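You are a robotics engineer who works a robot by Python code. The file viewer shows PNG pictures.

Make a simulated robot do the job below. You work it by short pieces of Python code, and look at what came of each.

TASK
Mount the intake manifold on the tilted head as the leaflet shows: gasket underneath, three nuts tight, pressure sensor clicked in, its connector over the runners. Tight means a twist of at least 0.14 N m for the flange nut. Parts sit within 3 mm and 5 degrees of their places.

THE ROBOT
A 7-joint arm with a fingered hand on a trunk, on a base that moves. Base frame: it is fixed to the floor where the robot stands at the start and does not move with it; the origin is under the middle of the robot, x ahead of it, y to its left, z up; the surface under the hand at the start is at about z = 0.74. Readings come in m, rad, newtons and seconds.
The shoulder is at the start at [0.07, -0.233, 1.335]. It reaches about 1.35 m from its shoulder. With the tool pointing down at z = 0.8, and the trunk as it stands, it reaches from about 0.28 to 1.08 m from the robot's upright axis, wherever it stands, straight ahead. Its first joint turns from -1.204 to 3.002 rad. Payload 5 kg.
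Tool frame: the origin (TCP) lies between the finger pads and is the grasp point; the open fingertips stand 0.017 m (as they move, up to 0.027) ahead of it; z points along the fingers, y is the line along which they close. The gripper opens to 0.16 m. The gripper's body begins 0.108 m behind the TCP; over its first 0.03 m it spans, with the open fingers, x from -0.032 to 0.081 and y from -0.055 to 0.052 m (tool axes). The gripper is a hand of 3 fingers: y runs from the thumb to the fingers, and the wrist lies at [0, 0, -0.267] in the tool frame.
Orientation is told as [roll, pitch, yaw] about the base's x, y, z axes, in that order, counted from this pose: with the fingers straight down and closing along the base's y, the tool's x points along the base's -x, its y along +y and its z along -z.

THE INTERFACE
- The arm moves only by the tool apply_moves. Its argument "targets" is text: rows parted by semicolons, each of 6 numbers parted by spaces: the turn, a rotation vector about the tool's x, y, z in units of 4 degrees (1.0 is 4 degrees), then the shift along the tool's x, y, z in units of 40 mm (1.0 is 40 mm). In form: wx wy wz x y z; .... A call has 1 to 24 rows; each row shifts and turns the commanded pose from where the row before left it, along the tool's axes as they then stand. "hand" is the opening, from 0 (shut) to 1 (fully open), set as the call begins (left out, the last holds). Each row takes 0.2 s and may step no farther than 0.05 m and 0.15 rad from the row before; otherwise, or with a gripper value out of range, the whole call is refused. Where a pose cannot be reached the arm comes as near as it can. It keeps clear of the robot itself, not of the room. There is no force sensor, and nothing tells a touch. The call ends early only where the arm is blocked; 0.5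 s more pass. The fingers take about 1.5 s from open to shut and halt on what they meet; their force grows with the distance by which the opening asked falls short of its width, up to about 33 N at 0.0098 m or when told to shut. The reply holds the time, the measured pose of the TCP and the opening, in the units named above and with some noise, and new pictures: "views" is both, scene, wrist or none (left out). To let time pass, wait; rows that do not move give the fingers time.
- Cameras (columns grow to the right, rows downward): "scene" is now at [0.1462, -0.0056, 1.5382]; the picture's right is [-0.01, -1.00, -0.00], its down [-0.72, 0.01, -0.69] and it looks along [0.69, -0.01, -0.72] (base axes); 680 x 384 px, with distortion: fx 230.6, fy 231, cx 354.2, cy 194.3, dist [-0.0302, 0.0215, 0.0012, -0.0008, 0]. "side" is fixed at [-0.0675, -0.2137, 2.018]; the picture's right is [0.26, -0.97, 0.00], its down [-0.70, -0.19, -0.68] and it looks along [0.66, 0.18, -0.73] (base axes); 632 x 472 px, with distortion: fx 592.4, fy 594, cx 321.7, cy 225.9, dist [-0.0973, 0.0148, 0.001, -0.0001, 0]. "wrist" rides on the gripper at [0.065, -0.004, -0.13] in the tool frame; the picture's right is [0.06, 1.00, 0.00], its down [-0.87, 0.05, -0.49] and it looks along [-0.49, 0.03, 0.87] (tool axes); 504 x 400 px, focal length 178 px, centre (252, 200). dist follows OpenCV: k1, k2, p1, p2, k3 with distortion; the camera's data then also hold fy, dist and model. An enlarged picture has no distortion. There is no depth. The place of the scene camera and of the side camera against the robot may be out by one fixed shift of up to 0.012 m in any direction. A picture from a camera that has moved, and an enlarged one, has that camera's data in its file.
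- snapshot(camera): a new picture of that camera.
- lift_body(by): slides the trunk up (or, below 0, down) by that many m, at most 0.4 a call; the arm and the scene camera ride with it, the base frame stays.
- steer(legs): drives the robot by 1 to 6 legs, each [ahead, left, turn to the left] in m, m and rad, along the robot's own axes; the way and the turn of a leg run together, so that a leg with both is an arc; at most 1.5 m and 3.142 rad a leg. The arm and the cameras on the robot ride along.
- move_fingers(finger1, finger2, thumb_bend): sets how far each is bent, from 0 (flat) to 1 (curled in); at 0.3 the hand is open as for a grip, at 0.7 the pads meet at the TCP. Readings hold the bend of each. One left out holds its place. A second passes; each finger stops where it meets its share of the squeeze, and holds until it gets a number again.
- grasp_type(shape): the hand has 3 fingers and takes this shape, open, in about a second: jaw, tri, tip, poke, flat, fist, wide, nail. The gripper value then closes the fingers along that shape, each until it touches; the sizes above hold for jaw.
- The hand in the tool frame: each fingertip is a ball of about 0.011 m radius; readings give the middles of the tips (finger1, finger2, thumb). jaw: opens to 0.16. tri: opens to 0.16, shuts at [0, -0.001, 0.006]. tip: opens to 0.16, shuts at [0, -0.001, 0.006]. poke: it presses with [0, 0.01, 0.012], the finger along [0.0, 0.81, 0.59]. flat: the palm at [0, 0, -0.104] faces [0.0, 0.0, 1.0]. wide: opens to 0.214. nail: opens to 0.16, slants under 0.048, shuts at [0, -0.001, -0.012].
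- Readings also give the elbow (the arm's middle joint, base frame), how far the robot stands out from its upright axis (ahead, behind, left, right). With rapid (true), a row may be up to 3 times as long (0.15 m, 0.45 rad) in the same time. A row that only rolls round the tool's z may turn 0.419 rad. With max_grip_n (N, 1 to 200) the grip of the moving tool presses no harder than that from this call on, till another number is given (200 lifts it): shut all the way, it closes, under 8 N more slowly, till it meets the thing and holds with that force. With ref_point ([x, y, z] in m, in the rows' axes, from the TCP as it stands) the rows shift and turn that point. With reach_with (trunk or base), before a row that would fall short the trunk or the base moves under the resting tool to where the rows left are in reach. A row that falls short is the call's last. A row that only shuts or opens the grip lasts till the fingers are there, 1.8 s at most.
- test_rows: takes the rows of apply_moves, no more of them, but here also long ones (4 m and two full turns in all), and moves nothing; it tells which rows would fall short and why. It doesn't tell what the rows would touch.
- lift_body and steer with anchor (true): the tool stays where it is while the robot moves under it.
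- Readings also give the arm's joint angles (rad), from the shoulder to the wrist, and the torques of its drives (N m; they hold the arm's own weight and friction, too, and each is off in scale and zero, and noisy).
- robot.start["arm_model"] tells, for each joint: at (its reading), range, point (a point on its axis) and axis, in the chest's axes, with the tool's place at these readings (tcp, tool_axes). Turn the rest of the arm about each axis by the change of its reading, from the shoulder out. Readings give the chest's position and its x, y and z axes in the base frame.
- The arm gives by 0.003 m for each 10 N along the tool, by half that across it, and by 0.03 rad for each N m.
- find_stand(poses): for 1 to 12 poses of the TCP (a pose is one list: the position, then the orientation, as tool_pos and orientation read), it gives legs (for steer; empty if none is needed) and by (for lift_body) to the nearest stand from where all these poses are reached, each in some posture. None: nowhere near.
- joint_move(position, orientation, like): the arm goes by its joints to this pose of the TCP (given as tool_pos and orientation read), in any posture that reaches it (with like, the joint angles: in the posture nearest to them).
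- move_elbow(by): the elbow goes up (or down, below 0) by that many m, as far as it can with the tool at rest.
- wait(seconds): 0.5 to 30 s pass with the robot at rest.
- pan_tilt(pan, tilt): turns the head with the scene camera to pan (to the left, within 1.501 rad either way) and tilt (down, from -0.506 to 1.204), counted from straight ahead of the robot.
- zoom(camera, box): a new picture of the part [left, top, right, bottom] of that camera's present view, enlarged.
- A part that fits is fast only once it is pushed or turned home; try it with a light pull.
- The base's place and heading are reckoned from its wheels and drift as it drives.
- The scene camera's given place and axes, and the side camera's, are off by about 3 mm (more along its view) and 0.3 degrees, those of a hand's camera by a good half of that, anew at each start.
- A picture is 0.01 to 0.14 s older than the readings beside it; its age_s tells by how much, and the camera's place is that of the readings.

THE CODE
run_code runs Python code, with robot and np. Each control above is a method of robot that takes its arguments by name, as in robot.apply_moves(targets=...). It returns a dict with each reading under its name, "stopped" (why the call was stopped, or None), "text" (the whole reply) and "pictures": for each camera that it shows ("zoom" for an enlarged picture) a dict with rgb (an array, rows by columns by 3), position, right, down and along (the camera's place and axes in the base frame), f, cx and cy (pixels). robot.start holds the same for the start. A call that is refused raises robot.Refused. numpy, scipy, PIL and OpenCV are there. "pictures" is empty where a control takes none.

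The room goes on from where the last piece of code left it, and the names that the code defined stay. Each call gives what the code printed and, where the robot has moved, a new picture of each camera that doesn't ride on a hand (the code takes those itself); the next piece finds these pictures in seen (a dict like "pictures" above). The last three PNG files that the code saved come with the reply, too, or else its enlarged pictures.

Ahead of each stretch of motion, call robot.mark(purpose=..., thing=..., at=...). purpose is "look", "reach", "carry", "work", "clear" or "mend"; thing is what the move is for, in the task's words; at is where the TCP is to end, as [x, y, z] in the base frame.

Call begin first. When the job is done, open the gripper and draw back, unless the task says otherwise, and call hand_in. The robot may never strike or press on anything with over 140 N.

Request:
begin()

```text
The code runs in /workdir/runs/start0.
clock: 0.0
tool_pos: [0.6932, -0.0396, 1.1751]
orientation: [-0.001, 0.002, 0.001]
width: 0.16
shape: jaw
bend: [0.3, 0.3, 0.3]
fingertips: [[0.0143, 0.0898, 0.0071], [-0.015, 0.0908, 0.0069], [-0.0001, -0.091, 0.0054]]
joint angles: [2.032, 0.445, -1.751, 1.895, -1.461, 0.396, 1.435]
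joint torques: [45.57, -0.59, 22.93, -1.68, 0.29, -0.47, 0.37]
elbow: [0.541, -0.4407, 1.5618]
trunk travel left (down, up): [-0.725, 0.215]
robot x, y, heading: [-0.0029, 0.0024, -0.002]
stands out: [0.748, 0.28, 0.28, 0.527]
chest position: [0.0068, -0.0037, 1.3347]
chest axes: [[1.0, 0.0, -0.0046], [0.0, 1.0, 0.0029], [0.0046, -0.0029, 1.0]]
head pan, tilt: [-0.014, 0.798]
at 0 s; pictures: scene, side
```

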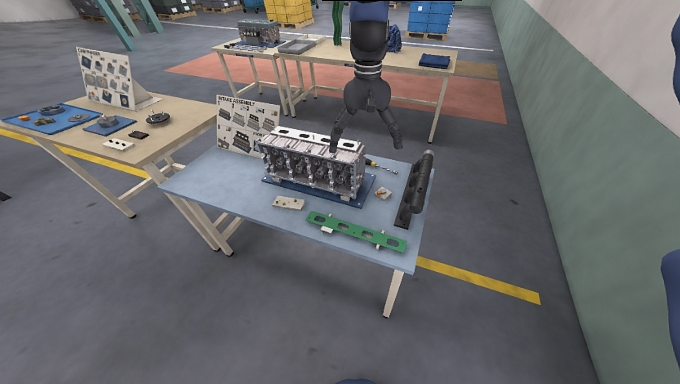

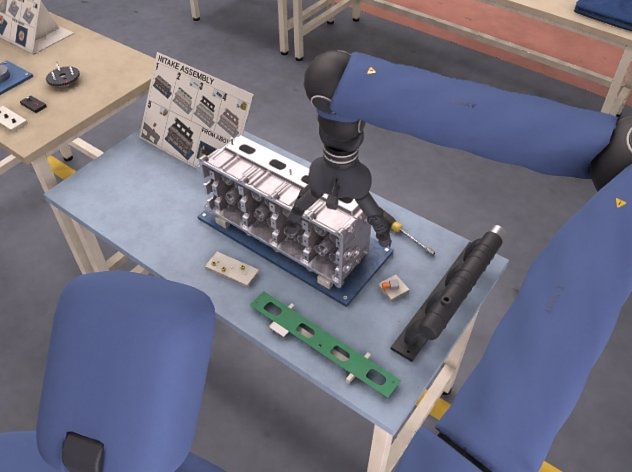

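```python
print(robot.start.keys())
print(robot.start['arm_model'])
from PIL import Image
def save(p,name,scale=1):
    im=Image.fromarray(p['rgb'])
    if scale!=1: im=im.resize((int(im.width*scale),int(im.height*scale)),Image.LANCZOS)
    im.save(name)
r=robot.zoom(camera='side',box=[130,45,270,175]); z1=r['pictures']['zoom']; save(z1,'a.png'); print({k:v for k,v in z1.items() if k!='rgb'}, z1['rgb'].shape)
r=robot.zoom(camera='scene',box=[205,85,295,165]); z2=r['pictures']['zoom']; save(z2,'b.png')
r=robot.zoom(camera='side',box=[190,120,410,310]); z3=r['pictures']['zoom']; save(z3,'c.png')
```

```text
dict_keys(['stopped', 'text', 'clock', 'tool_pos', 'orientation', 'width', 'shape', 'bend', 'fingertips', 'joint angles', 'joint torques', 'elbow', 'trunk travel left (down, up)', 'robot x, y, heading', 'stands out', 'chest position', 'chest axes', 'head pan, tilt', 'pictures', 'arm_model'])
{'at': [2.03156, 0.44488, -1.75126, 1.89613, -1.46136, 0.39619, 1.43518], 'range': [[-1.15192, 2.96706], [-0.40143, 2.56563], [-2.56563, 2.56563], [0.03491, 2.51327], [-1.46608, 1.46608], [-2.00713, 2.00713], [-3.00197, 3.00197]], 'point': [[0.0638, -0.1415, 0.0012], [0.0638, -0.2294, 0.0015], [0.1997, -0.3017, 0.07], [0.5341, -0.437, 0.2307], [0.6435, -0.0265, 0.2013], [0.6802, -0.0318, 0.1147], [0.6806, -0.0321, 0.0597]], 'axis': [[0.0, -1.0, 0.0029], [0.4488, -0.0026, -0.8936], [0.8066, -0.4292, 0.4064], [-0.3725, 0.1647, 0.9133], [0.911, -0.1228, 0.3937], [0.1352, 0.9908, -0.0039], [0.0078, -0.0051, -1.0]], 'slides': [False, False, False, False, False, False, False], 'tcp': [0.6823, -0.0332, -0.152], 'tool_axes': [[-1.0, 0.0001, -0.0078], [0.0001, 1.0, -0.005], [0.0078, -0.0051, -1.0]]}
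{'position': array([-0.0675, -0.2137,  2.018 ]), 'right': array([ 0.2591, -0.9659,  0.    ]), 'down': array([-0.7037, -0.1887, -0.6849]), 'along': array([ 0.6616,  0.1774, -0.7286]), 'f': 2099.4, 'cx': 754.2, 'cy': 652.6, 'age_s': 0.016} (472, 632, 3)
at 0 s; pictures: a.png, b.png, c.png
```

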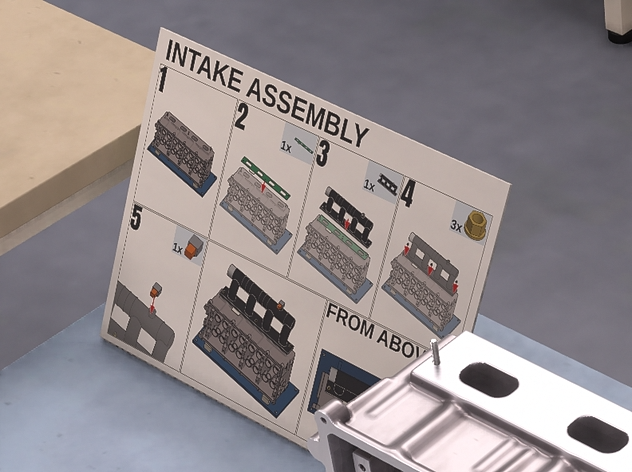

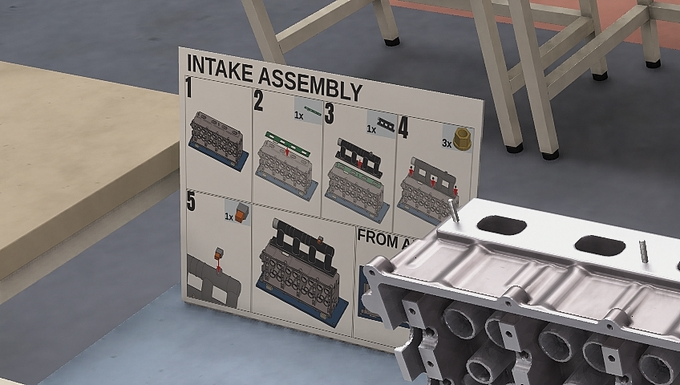

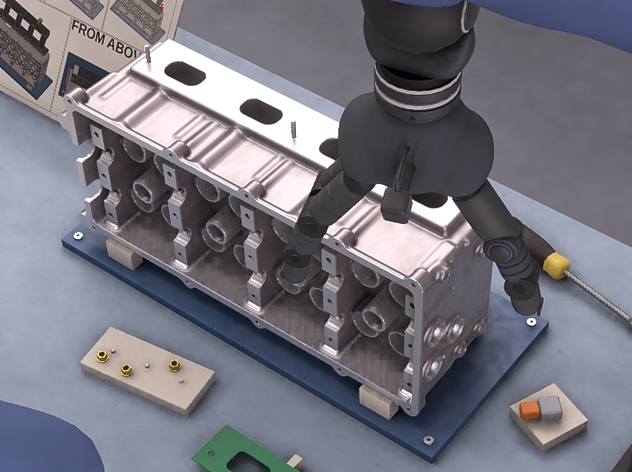

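```python
def zm(cam,box,name=None,scale=1):
    p=robot.zoom(camera=cam,box=box)['pictures']['zoom']
    if name: save(p,name,scale)
    return p
zm('side',[135,95,215,165],'a.png',2)
zm('side',[170,70,255,140],'b.png',2)
zm('scene',[212,115,272,160],'c.png',2)
```

```text
at 0 s; pictures: a.png, b.png, c.png
```

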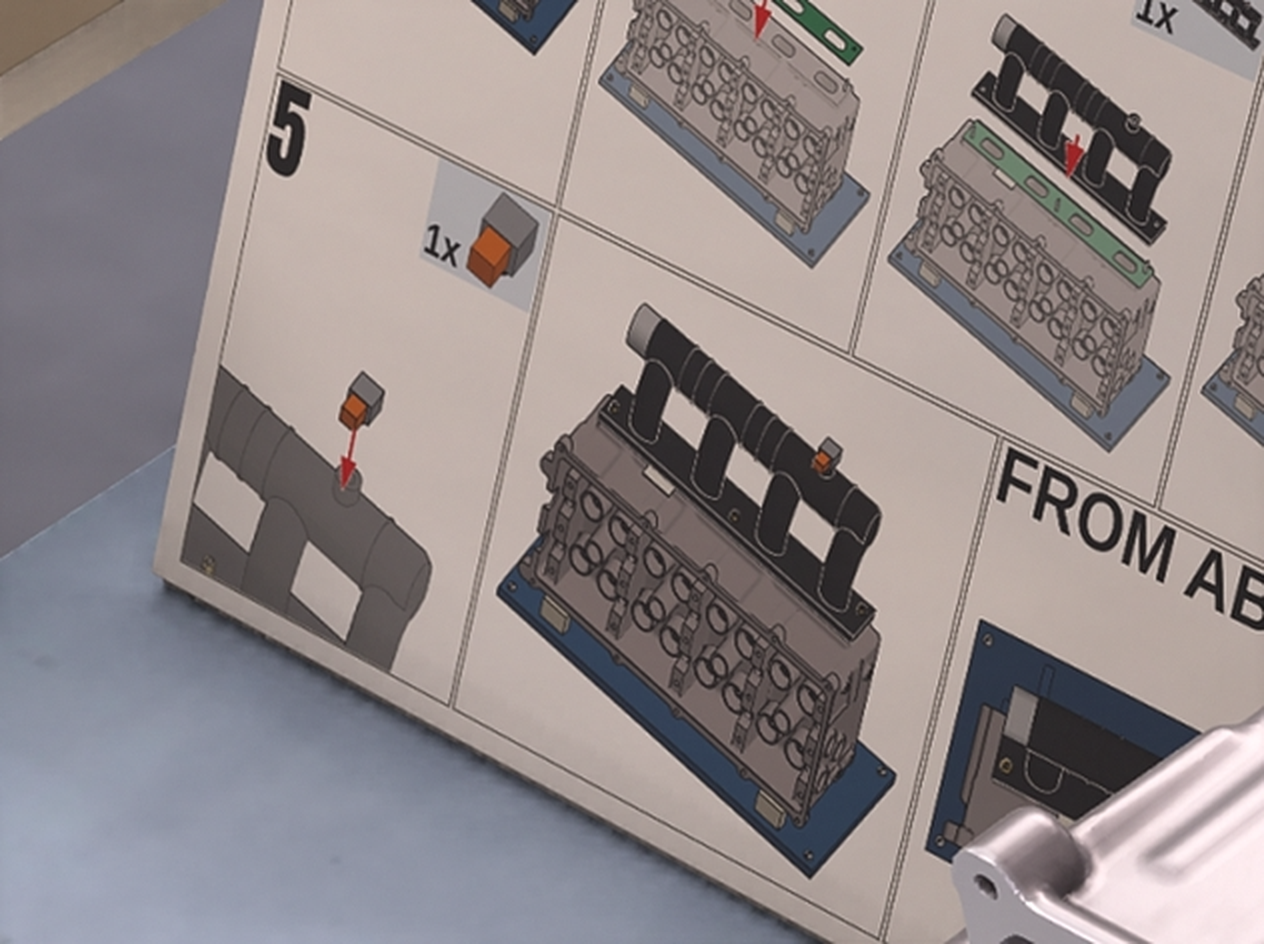

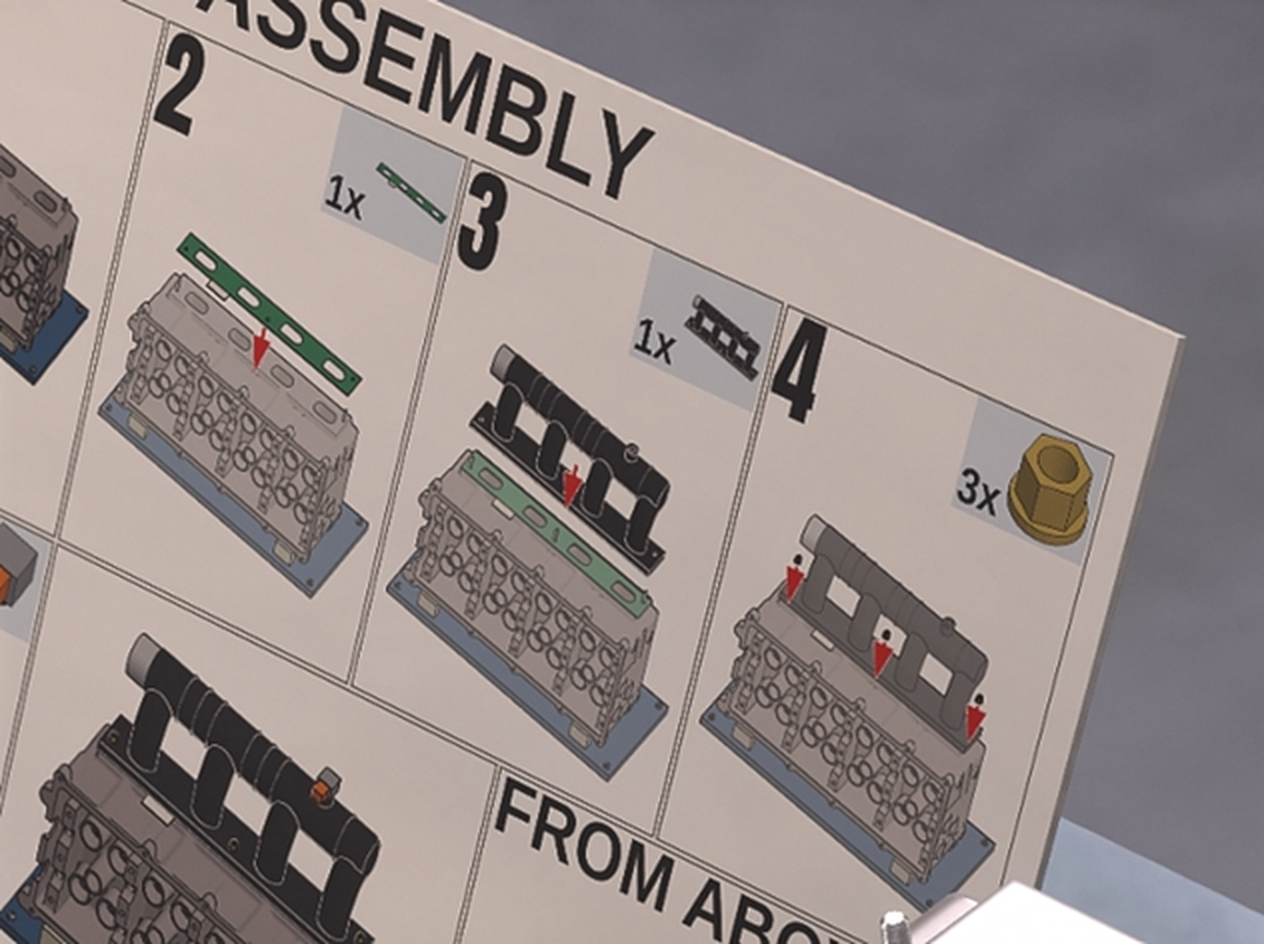

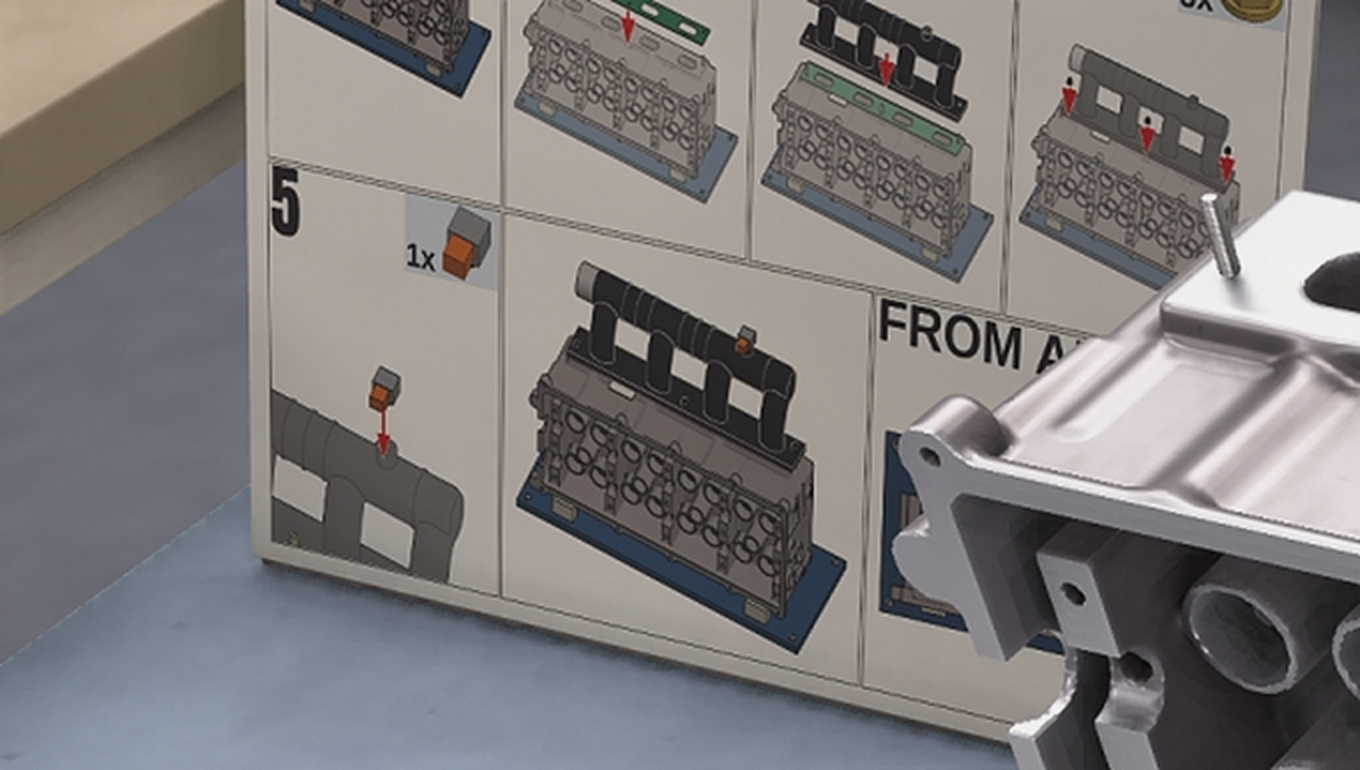

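```python
zm('side',[240,280,410,405],'a.png',2)
zm('side',[370,215,520,370],'b.png',2)
zm('scene',[360,135,450,235],'c.png',2)
```

```text
at 0 s; pictures: a.png, b.png, c.png
```

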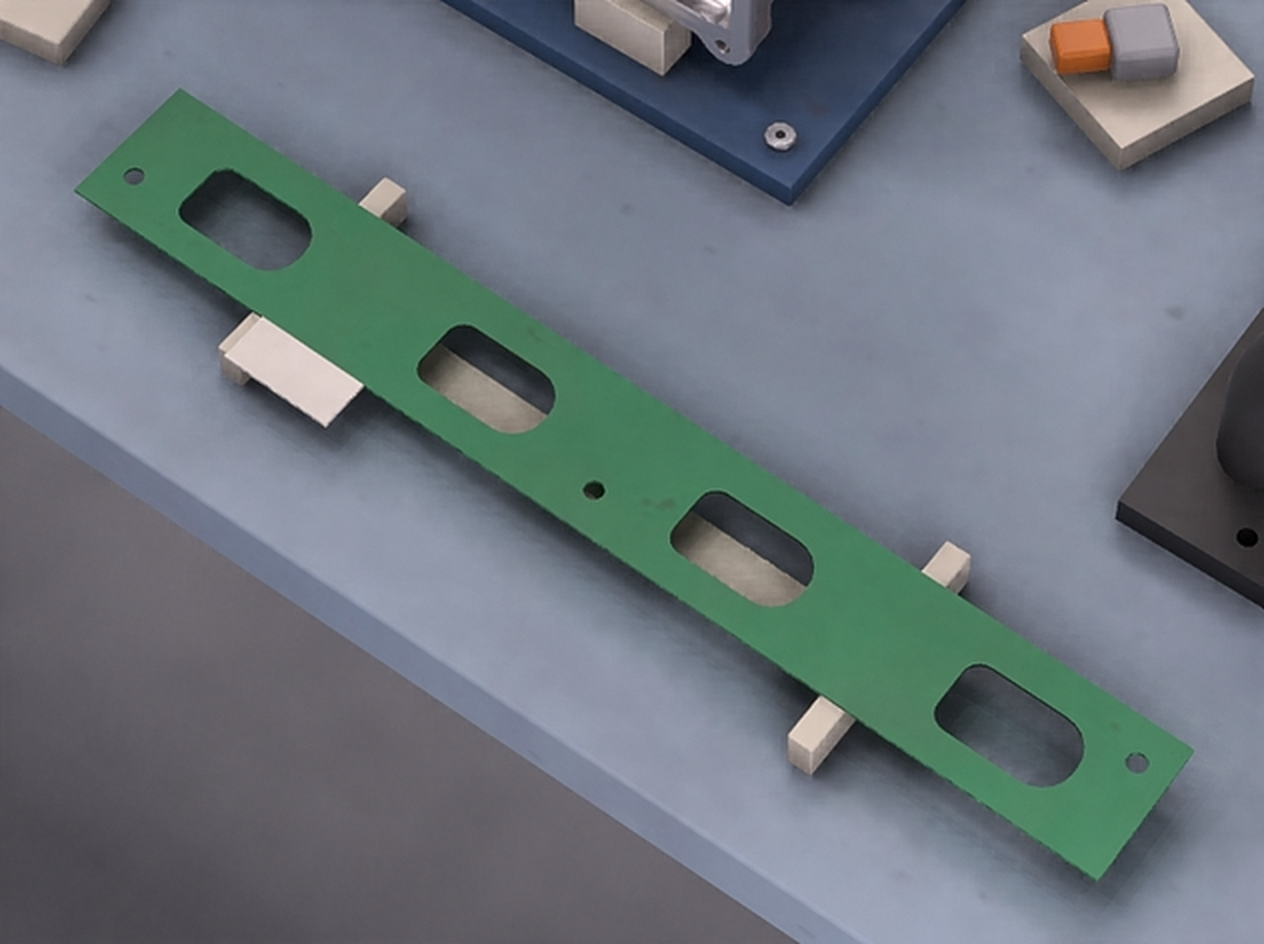

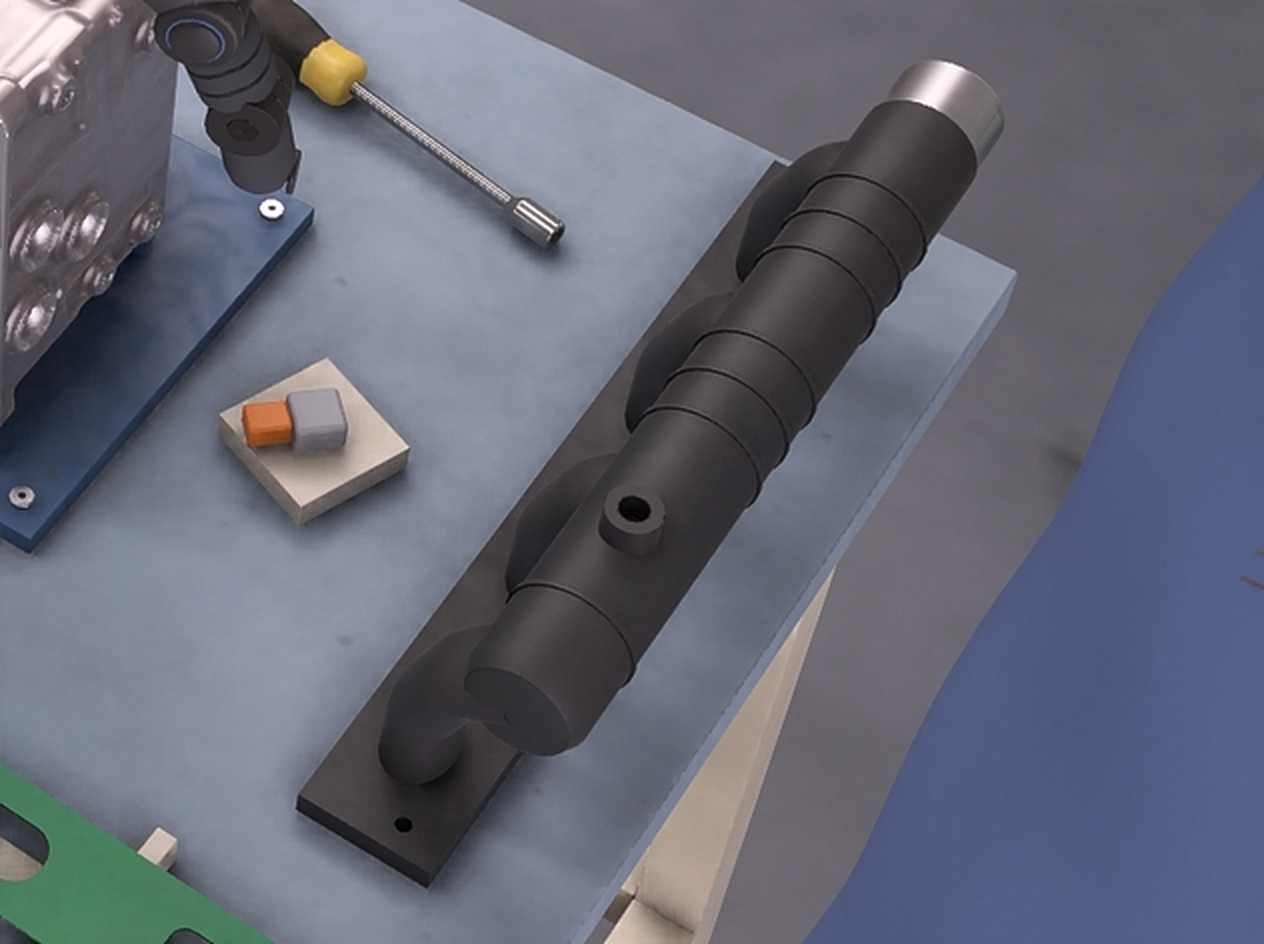

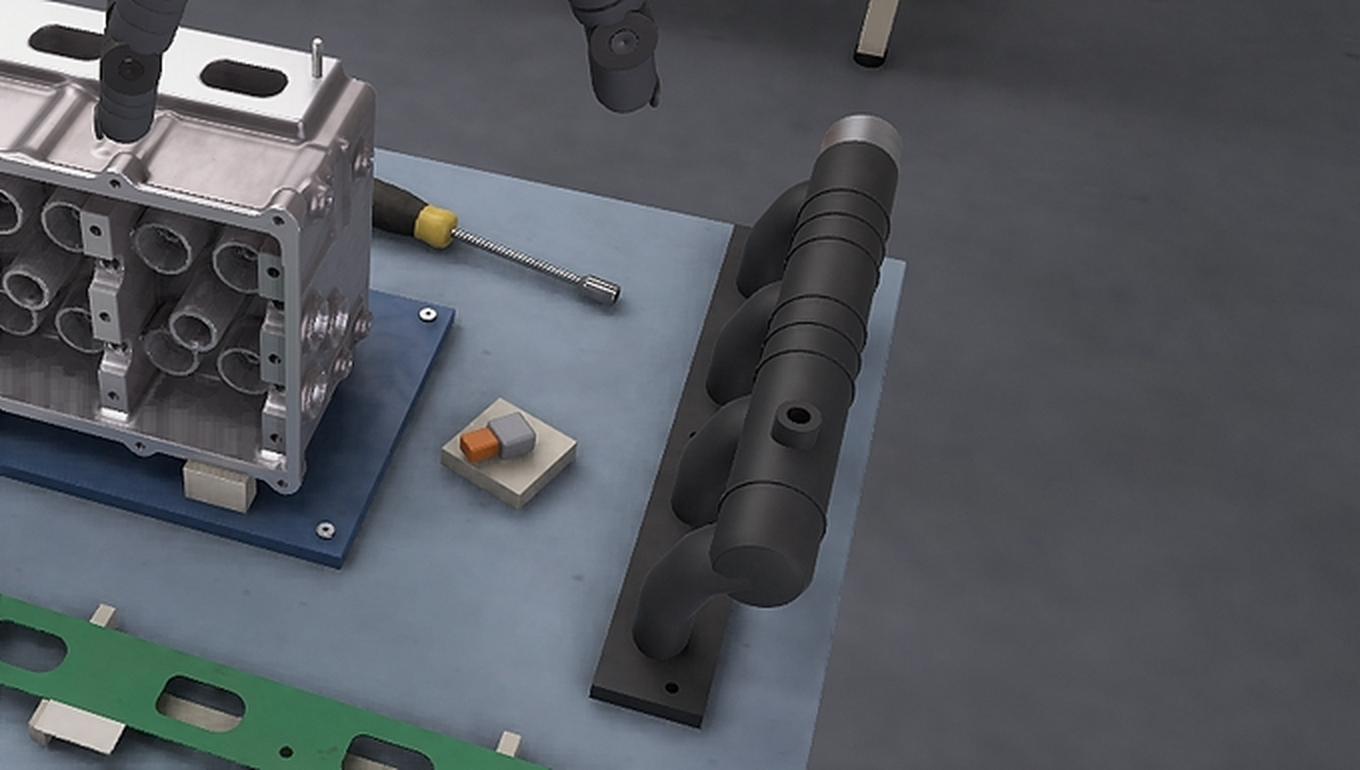

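```python
import cv2
from scipy.spatial.transform import Rotation as Rot
from PIL import ImageDraw
np.set_printoptions(precision=4,suppress=True,linewidth=150)
def ray(p,u,v):
    if 'dist' in p and p['dist'] is not None:
        K=np.array([[p['f'],0,p['cx']],[0,p.get('fy',p['f']),p['cy']],[0,0,1.]])
        x,y=cv2.undistortPoints(np.array([[[u,v]]],float),K,np.array(p['dist'],float))[0,0]
    else:
        x,y=(u-p['cx'])/p['f'],(v-p['cy'])/p['f']
    d=np.array(p['along'])+x*np.array(p['right'])+y*np.array(p['down'])
    return np.array(p['position'],float),d/np.linalg.norm(d)
def tri(*obs):
    A=np.zeros((3,3));b=np.zeros(3);rs=[]
    for p,u,v in obs:
        o,d=ray(p,u,v);M=np.eye(3)-np.outer(d,d);A+=M;b+=M@o;rs.append((o,M))
    X=np.linalg.solve(A,b)
    return X,np.array([np.linalg.norm(M@(X-o)) for o,M in rs])
def onplane(p,u,v,z=None,P0=None,n=None):
    o,d=ray(p,u,v)
    if z is not None: P0=np.array([0,0,z]);n=np.array([0,0,1.])
    return o+d*((P0-o)@n)/(d@n)
def proj(p,X):
    X=np.asarray(X,float);q=X-np.array(p['position'])
    x,y,z=q@np.array(p['right']),q@np.array(p['down']),q@np.array(p['along'])
    x=x/z;y=y/z
    if 'dist' in p and p['dist'] is not None:
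        k1,k2,p1,p2,k3=p['dist'];r2=x*x+y*y;s=1+k1*r2+k2*r2*r2+k3*r2**3
        x,y=x*s+2*p1*x*y+p2*(r2+2*x*x),y*s+p1*(r2+2*y*y)+2*p2*x*y
    return np.array([p['cx']+p['f']*x,p['cy']+p.get('fy',p['f'])*y]).T
def grid(p,name,scale=2,box=None,step=50,pts=None):
    im=Image.fromarray(p['rgb'])
    if box is None: box=(0,0,im.width,im.height)
    im=im.crop(box);im=im.resize((int(im.width*scale),int(im.height*scale)),Image.BICUBIC)
    d=ImageDraw.Draw(im)
    if step:
      for x in range((box[0]//step+1)*step,box[2],step):
        X=(x-box[0]+.5)*scale; d.line([X,0,X,8],fill=(255,255,0)); d.text((X+2,8),str(x),fill=(255,255,0))
      for y in range((box[1]//step+1)*step,box[3],step):
        Y=(y-box[1]+.5)*scale; d.line([0,Y,8,Y],fill=(255,255,0)); d.text((10,Y-4),str(y),fill=(255,255,0))
    if pts is not None:
        for X in pts:
            u,v=proj(p,X) if len(X)==3 else X
            U,V=(u-box[0]+.5)*scale,(v-box[1]+.5)*scale
            d.line([U-4,V,U+4,V],fill=(255,0,0));d.line([U,V-4,U,V+4],fill=(255,0,0))
    im.save(name)
sc0=robot.start['pictures']['scene']; sd0=robot.start['pictures']['side']
print({k:v for k,v in sc0.items() if k!='rgb'})
hA=zm('scene',[255,115,375,185],'a.png',2)
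hB=zm('side',[215,125,320,204],'b.png',2)
hC=zm('side',[300,160,405,239],'c.png',2)
```

```text
{'position': array([ 0.1462, -0.0056,  1.5382]), 'right': array([-0.0139, -0.9999, -0.0028]), 'down': array([-0.7193,  0.012 , -0.6946]), 'along': array([ 0.6946, -0.0077, -0.7194]), 'f': 230.6, 'cx': 354.2, 'cy': 194.3, 'fy': 231.0, 'dist': array([-0.0302,  0.0215,  0.0012, -0.0008,  0.    ]), 'model': 'radial', 'age_s': 0.031}
at 0 s; pictures: a.png, b.png, c.png
```

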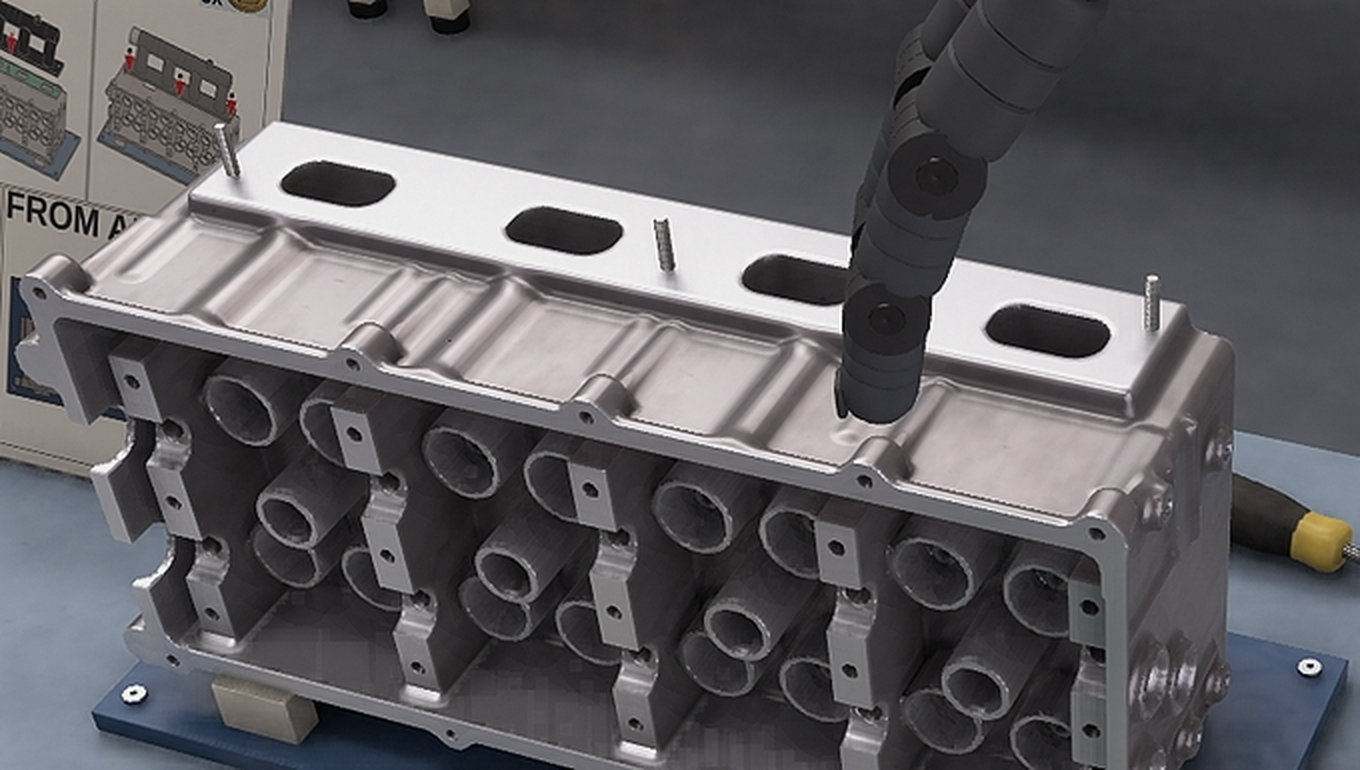

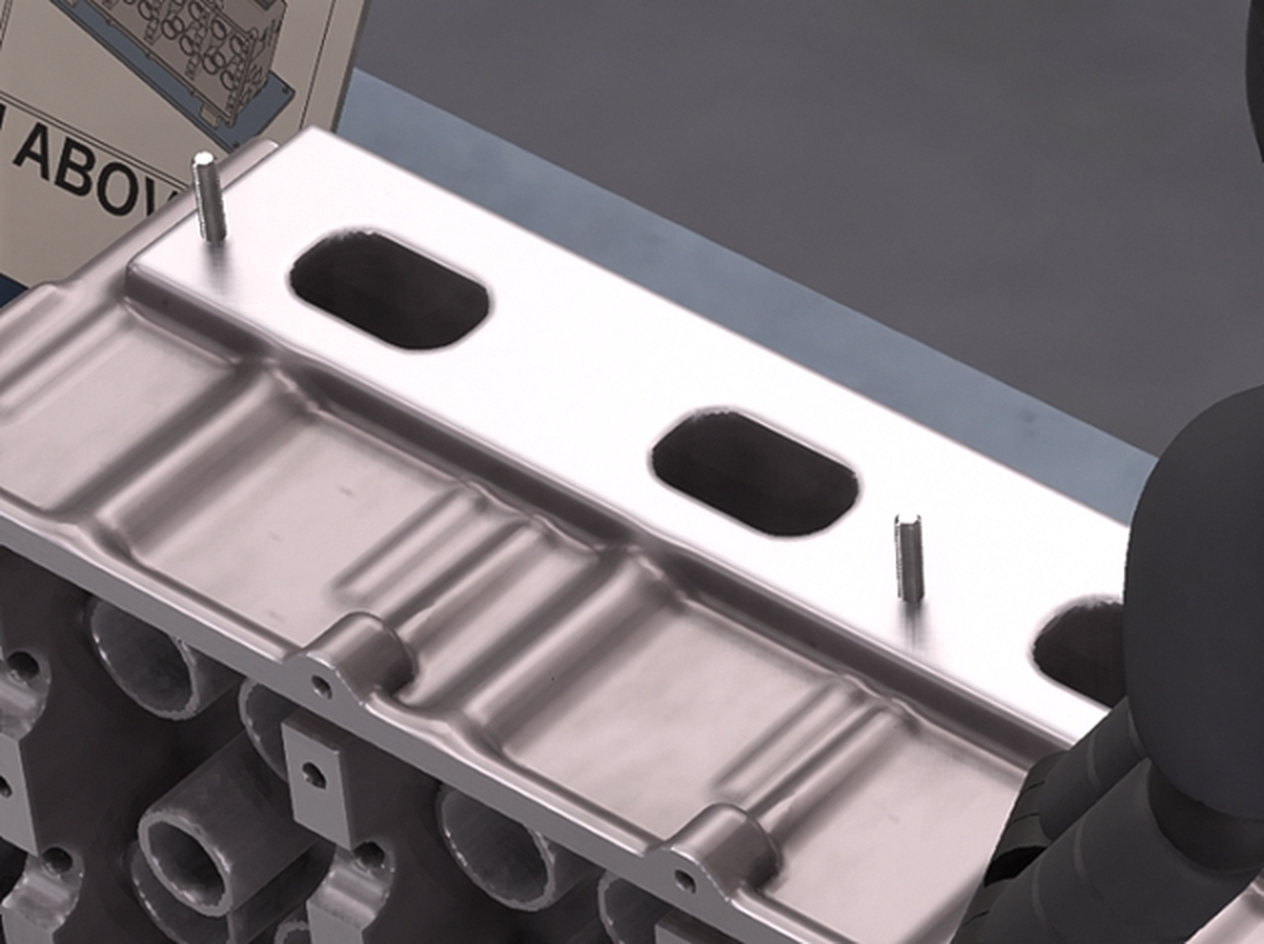

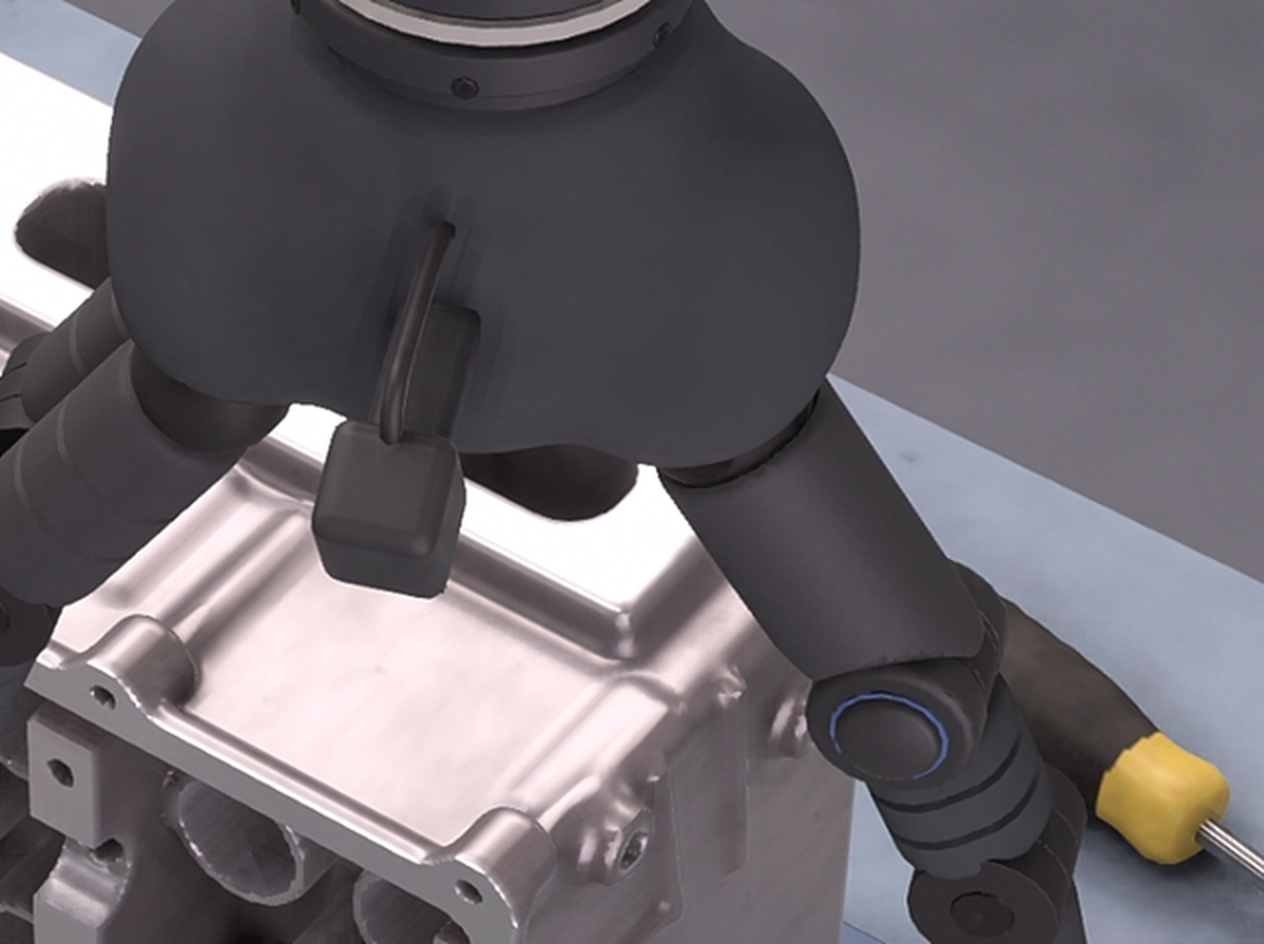

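```python
def o2(p,U,V,s=2): return (p,(U+.5)/s-.5,(V+.5)/s-.5)
pairs={'s1base':((234,175),(215,236)),'s1top':((221,127),(203,159)),'s2base':((668,267),(912,596)),'s2top':((660,221),(907,518)),
'cornerFL':((277,122),(311,126)),'cornerNL':((190,193),(130,262)),'port1':((339,183),(391,290)),'port2':((564,230),(755,472)),
'boltA':((351,363),(321,685)),'boltB':((586,415),(685,880))}
for k,(a,b) in pairs.items(): print(k,*tri(o2(hA,*a),o2(hB,*b)))
for k,(a,b) in {'boltC':((864,481),(101,697)),'boltD':((1097,533),(468,891)),'cornerNR':((1130,392),(625,608))}.items(): print(k,*tri(o2(hA,*a),o2(hC,*b)))
gA=zm('scene',[300,200,413,264],'a.png',2)
gB=zm('side',[240,280,410,405],'b.png',2)
```

```text
s1base [1.1257 0.3643 0.9651] [0.0018 0.0018]
s1top [1.125  0.364  0.9885] [0.0021 0.0021]
s2base [1.0378 0.1656 0.9732] [0.0018 0.0018]
s2top [1.042  0.1671 0.9921] [0.002 0.002]
cornerFL [1.1694 0.3557 0.9659] [0.0026 0.0026]
cornerNL [1.1121 0.3803 0.9646] [0.0019 0.0019]
port1 [1.1155 0.3165 0.9669] [0.0019 0.0019]
port2 [1.0733 0.2136 0.969 ] [0.0019 0.0019]
boltA [0.9883 0.2874 0.9619] [0.0017 0.0017]
boltB [0.9444 0.1877 0.9676] [0.0019 0.0019]
boltC [0.8997 0.0787 0.9692] [0.0021 0.0021]
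boltD [ 0.8639 -0.0076  0.9721] [0.002 0.002]
cornerNR [ 0.947  -0.0208  0.9746] [0.0023 0.0023]
at 0 s; pictures: a.png, b.png
```

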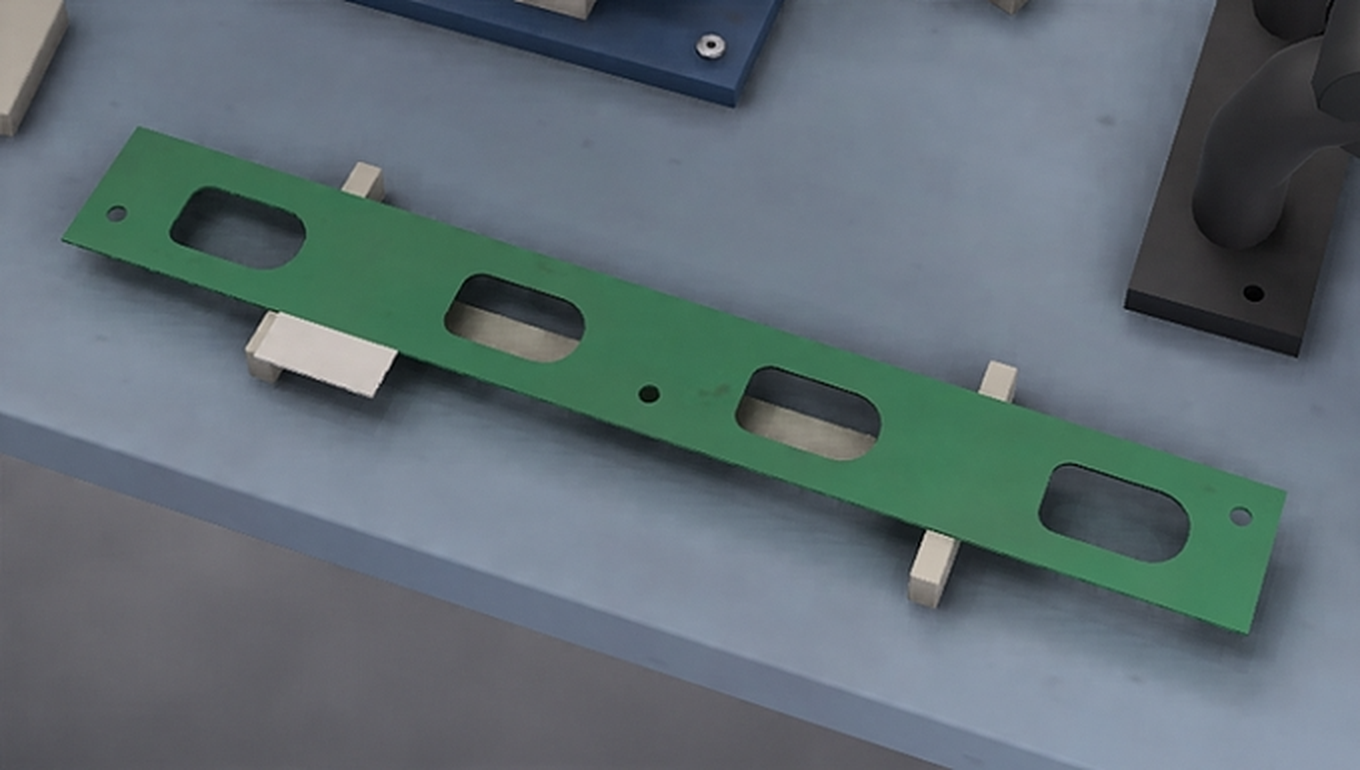

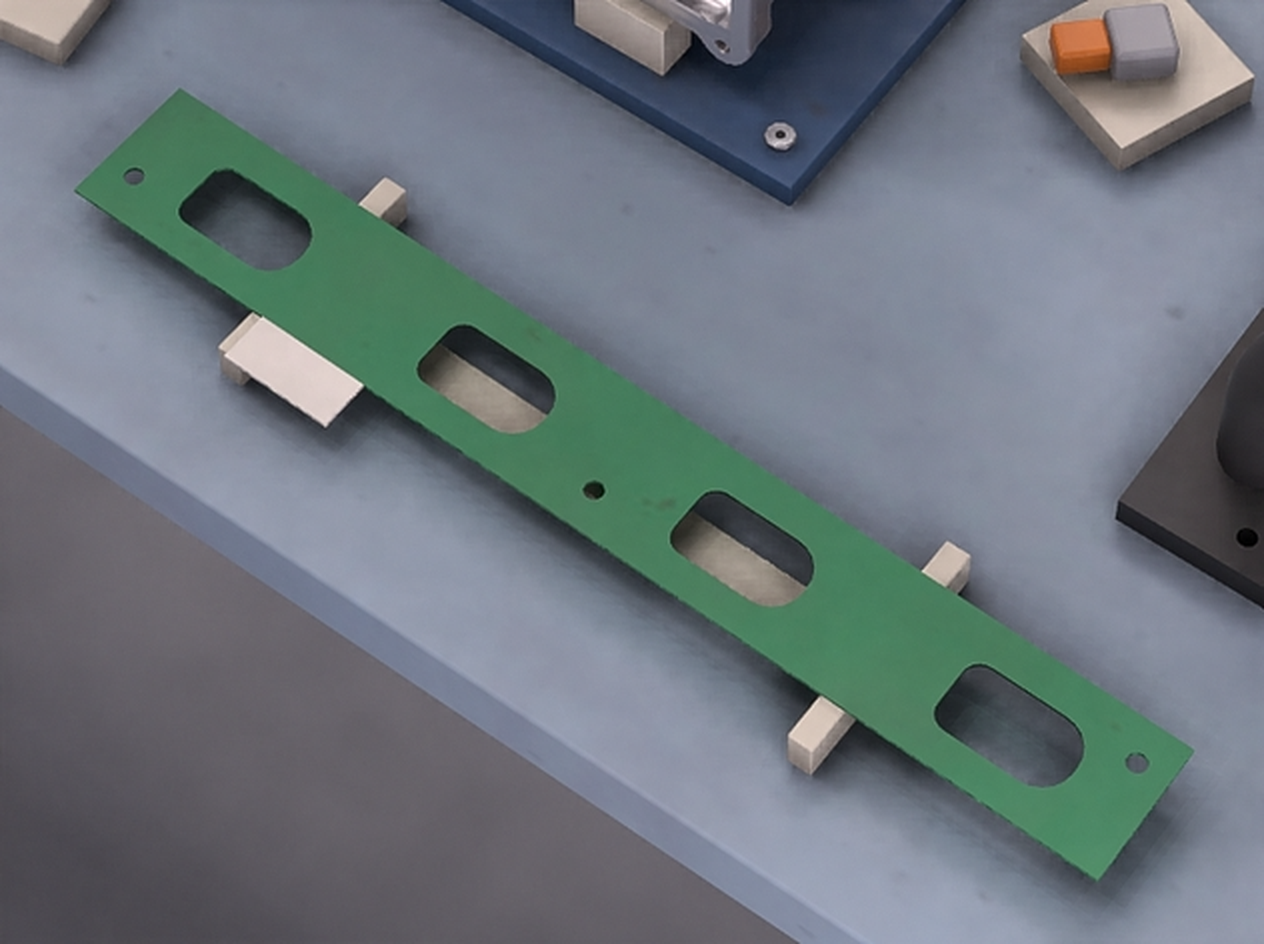

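```python
pairs={'FL':((139,126),(180,88)),'NL':((62,239),(75,190)),'FR':((1287,491),(1194,751)),'NR':((1249,633),(1098,881)),
'h1':((117,213),(134,176)),'h2':((649,394),(594,490)),'h3':((1241,516),(1137,762)),'tabNR':((375,396),(327,426)),'tabFR':((398,351),(364,385)),
'platescrew':((710,45),(780,135)),'platecorner':((735,91),(792,190)),'manL':((1127,290),(1117,501)),'manhole':((1254,293),(1247,537)),'rackNR':((935,586),(810,754)),'rackNRb':((934,607),(811,774))}
G={}
for k,(a,b) in pairs.items():
    G[k],e=tri(o2(gA,*a),o2(gB,*b)); print(k,G[k],e)
for a,b in [('FL','FR'),('NL','NR'),('FL','NL'),('FR','NR'),('h1','h3'),('h1','h2'),('h2','h3')]: print(a,b,np.linalg.norm(G[a]-G[b]),G[a]-G[b])
nA=zm('scene',[265,188,315,216],'a.png',2)
nB=zm('side',[198,242,268,294],'b.png',2)
sB=zm('side',[365,262,425,307],'c.png',2)
```

```text
FL [0.8096 0.1792 0.754 ] [0.0028 0.0028]
NL [0.7576 0.2007 0.7537] [0.0027 0.0027]
FR [ 0.6382 -0.2166  0.7652] [0.0011 0.0011]
NR [ 0.5857 -0.1954  0.7673] [0.001 0.001]
h1 [0.7666 0.1816 0.7569] [0.0027 0.0027]
h2 [ 0.6794 -0.0092  0.7663] [0.002 0.002]
h3 [ 0.629  -0.1999  0.766 ] [0.0014 0.0014]
tabNR [0.6779 0.0824 0.7699] [0.0023 0.0023]
tabFR [0.6992 0.0762 0.7653] [0.0023 0.0023]
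platescrew [ 0.8429 -0.034   0.7575] [0.002 0.002]
platecorner [ 0.8241 -0.043   0.7526] [0.002 0.002]
manL [ 0.7256 -0.1767  0.7582] [0.0017 0.0017]
manhole [ 0.7228 -0.2206  0.759 ] [0.0016 0.0016]
rackNR [ 0.6063 -0.0994  0.7637] [0.0013 0.0013]
rackNRb [ 0.6067 -0.1001  0.7503] [0.0014 0.0014]
FL FR 0.4314587319739956 [ 0.1714  0.3958 -0.0112]
NL NR 0.43197026950925915 [ 0.1719  0.3961 -0.0135]
FL NL 0.056231394607491776 [ 0.052  -0.0215  0.0003]
FR NR 0.05668213988588311 [ 0.0525 -0.0212 -0.002 ]
h1 h3 0.40572533321809445 [ 0.1376  0.3816 -0.0091]
h1 h2 0.20999729282793905 [ 0.0872  0.1908 -0.0095]
h2 h3 0.19731100534343163 [0.0504 0.1908 0.0004]
at 0 s; pictures: a.png, b.png, c.png
```

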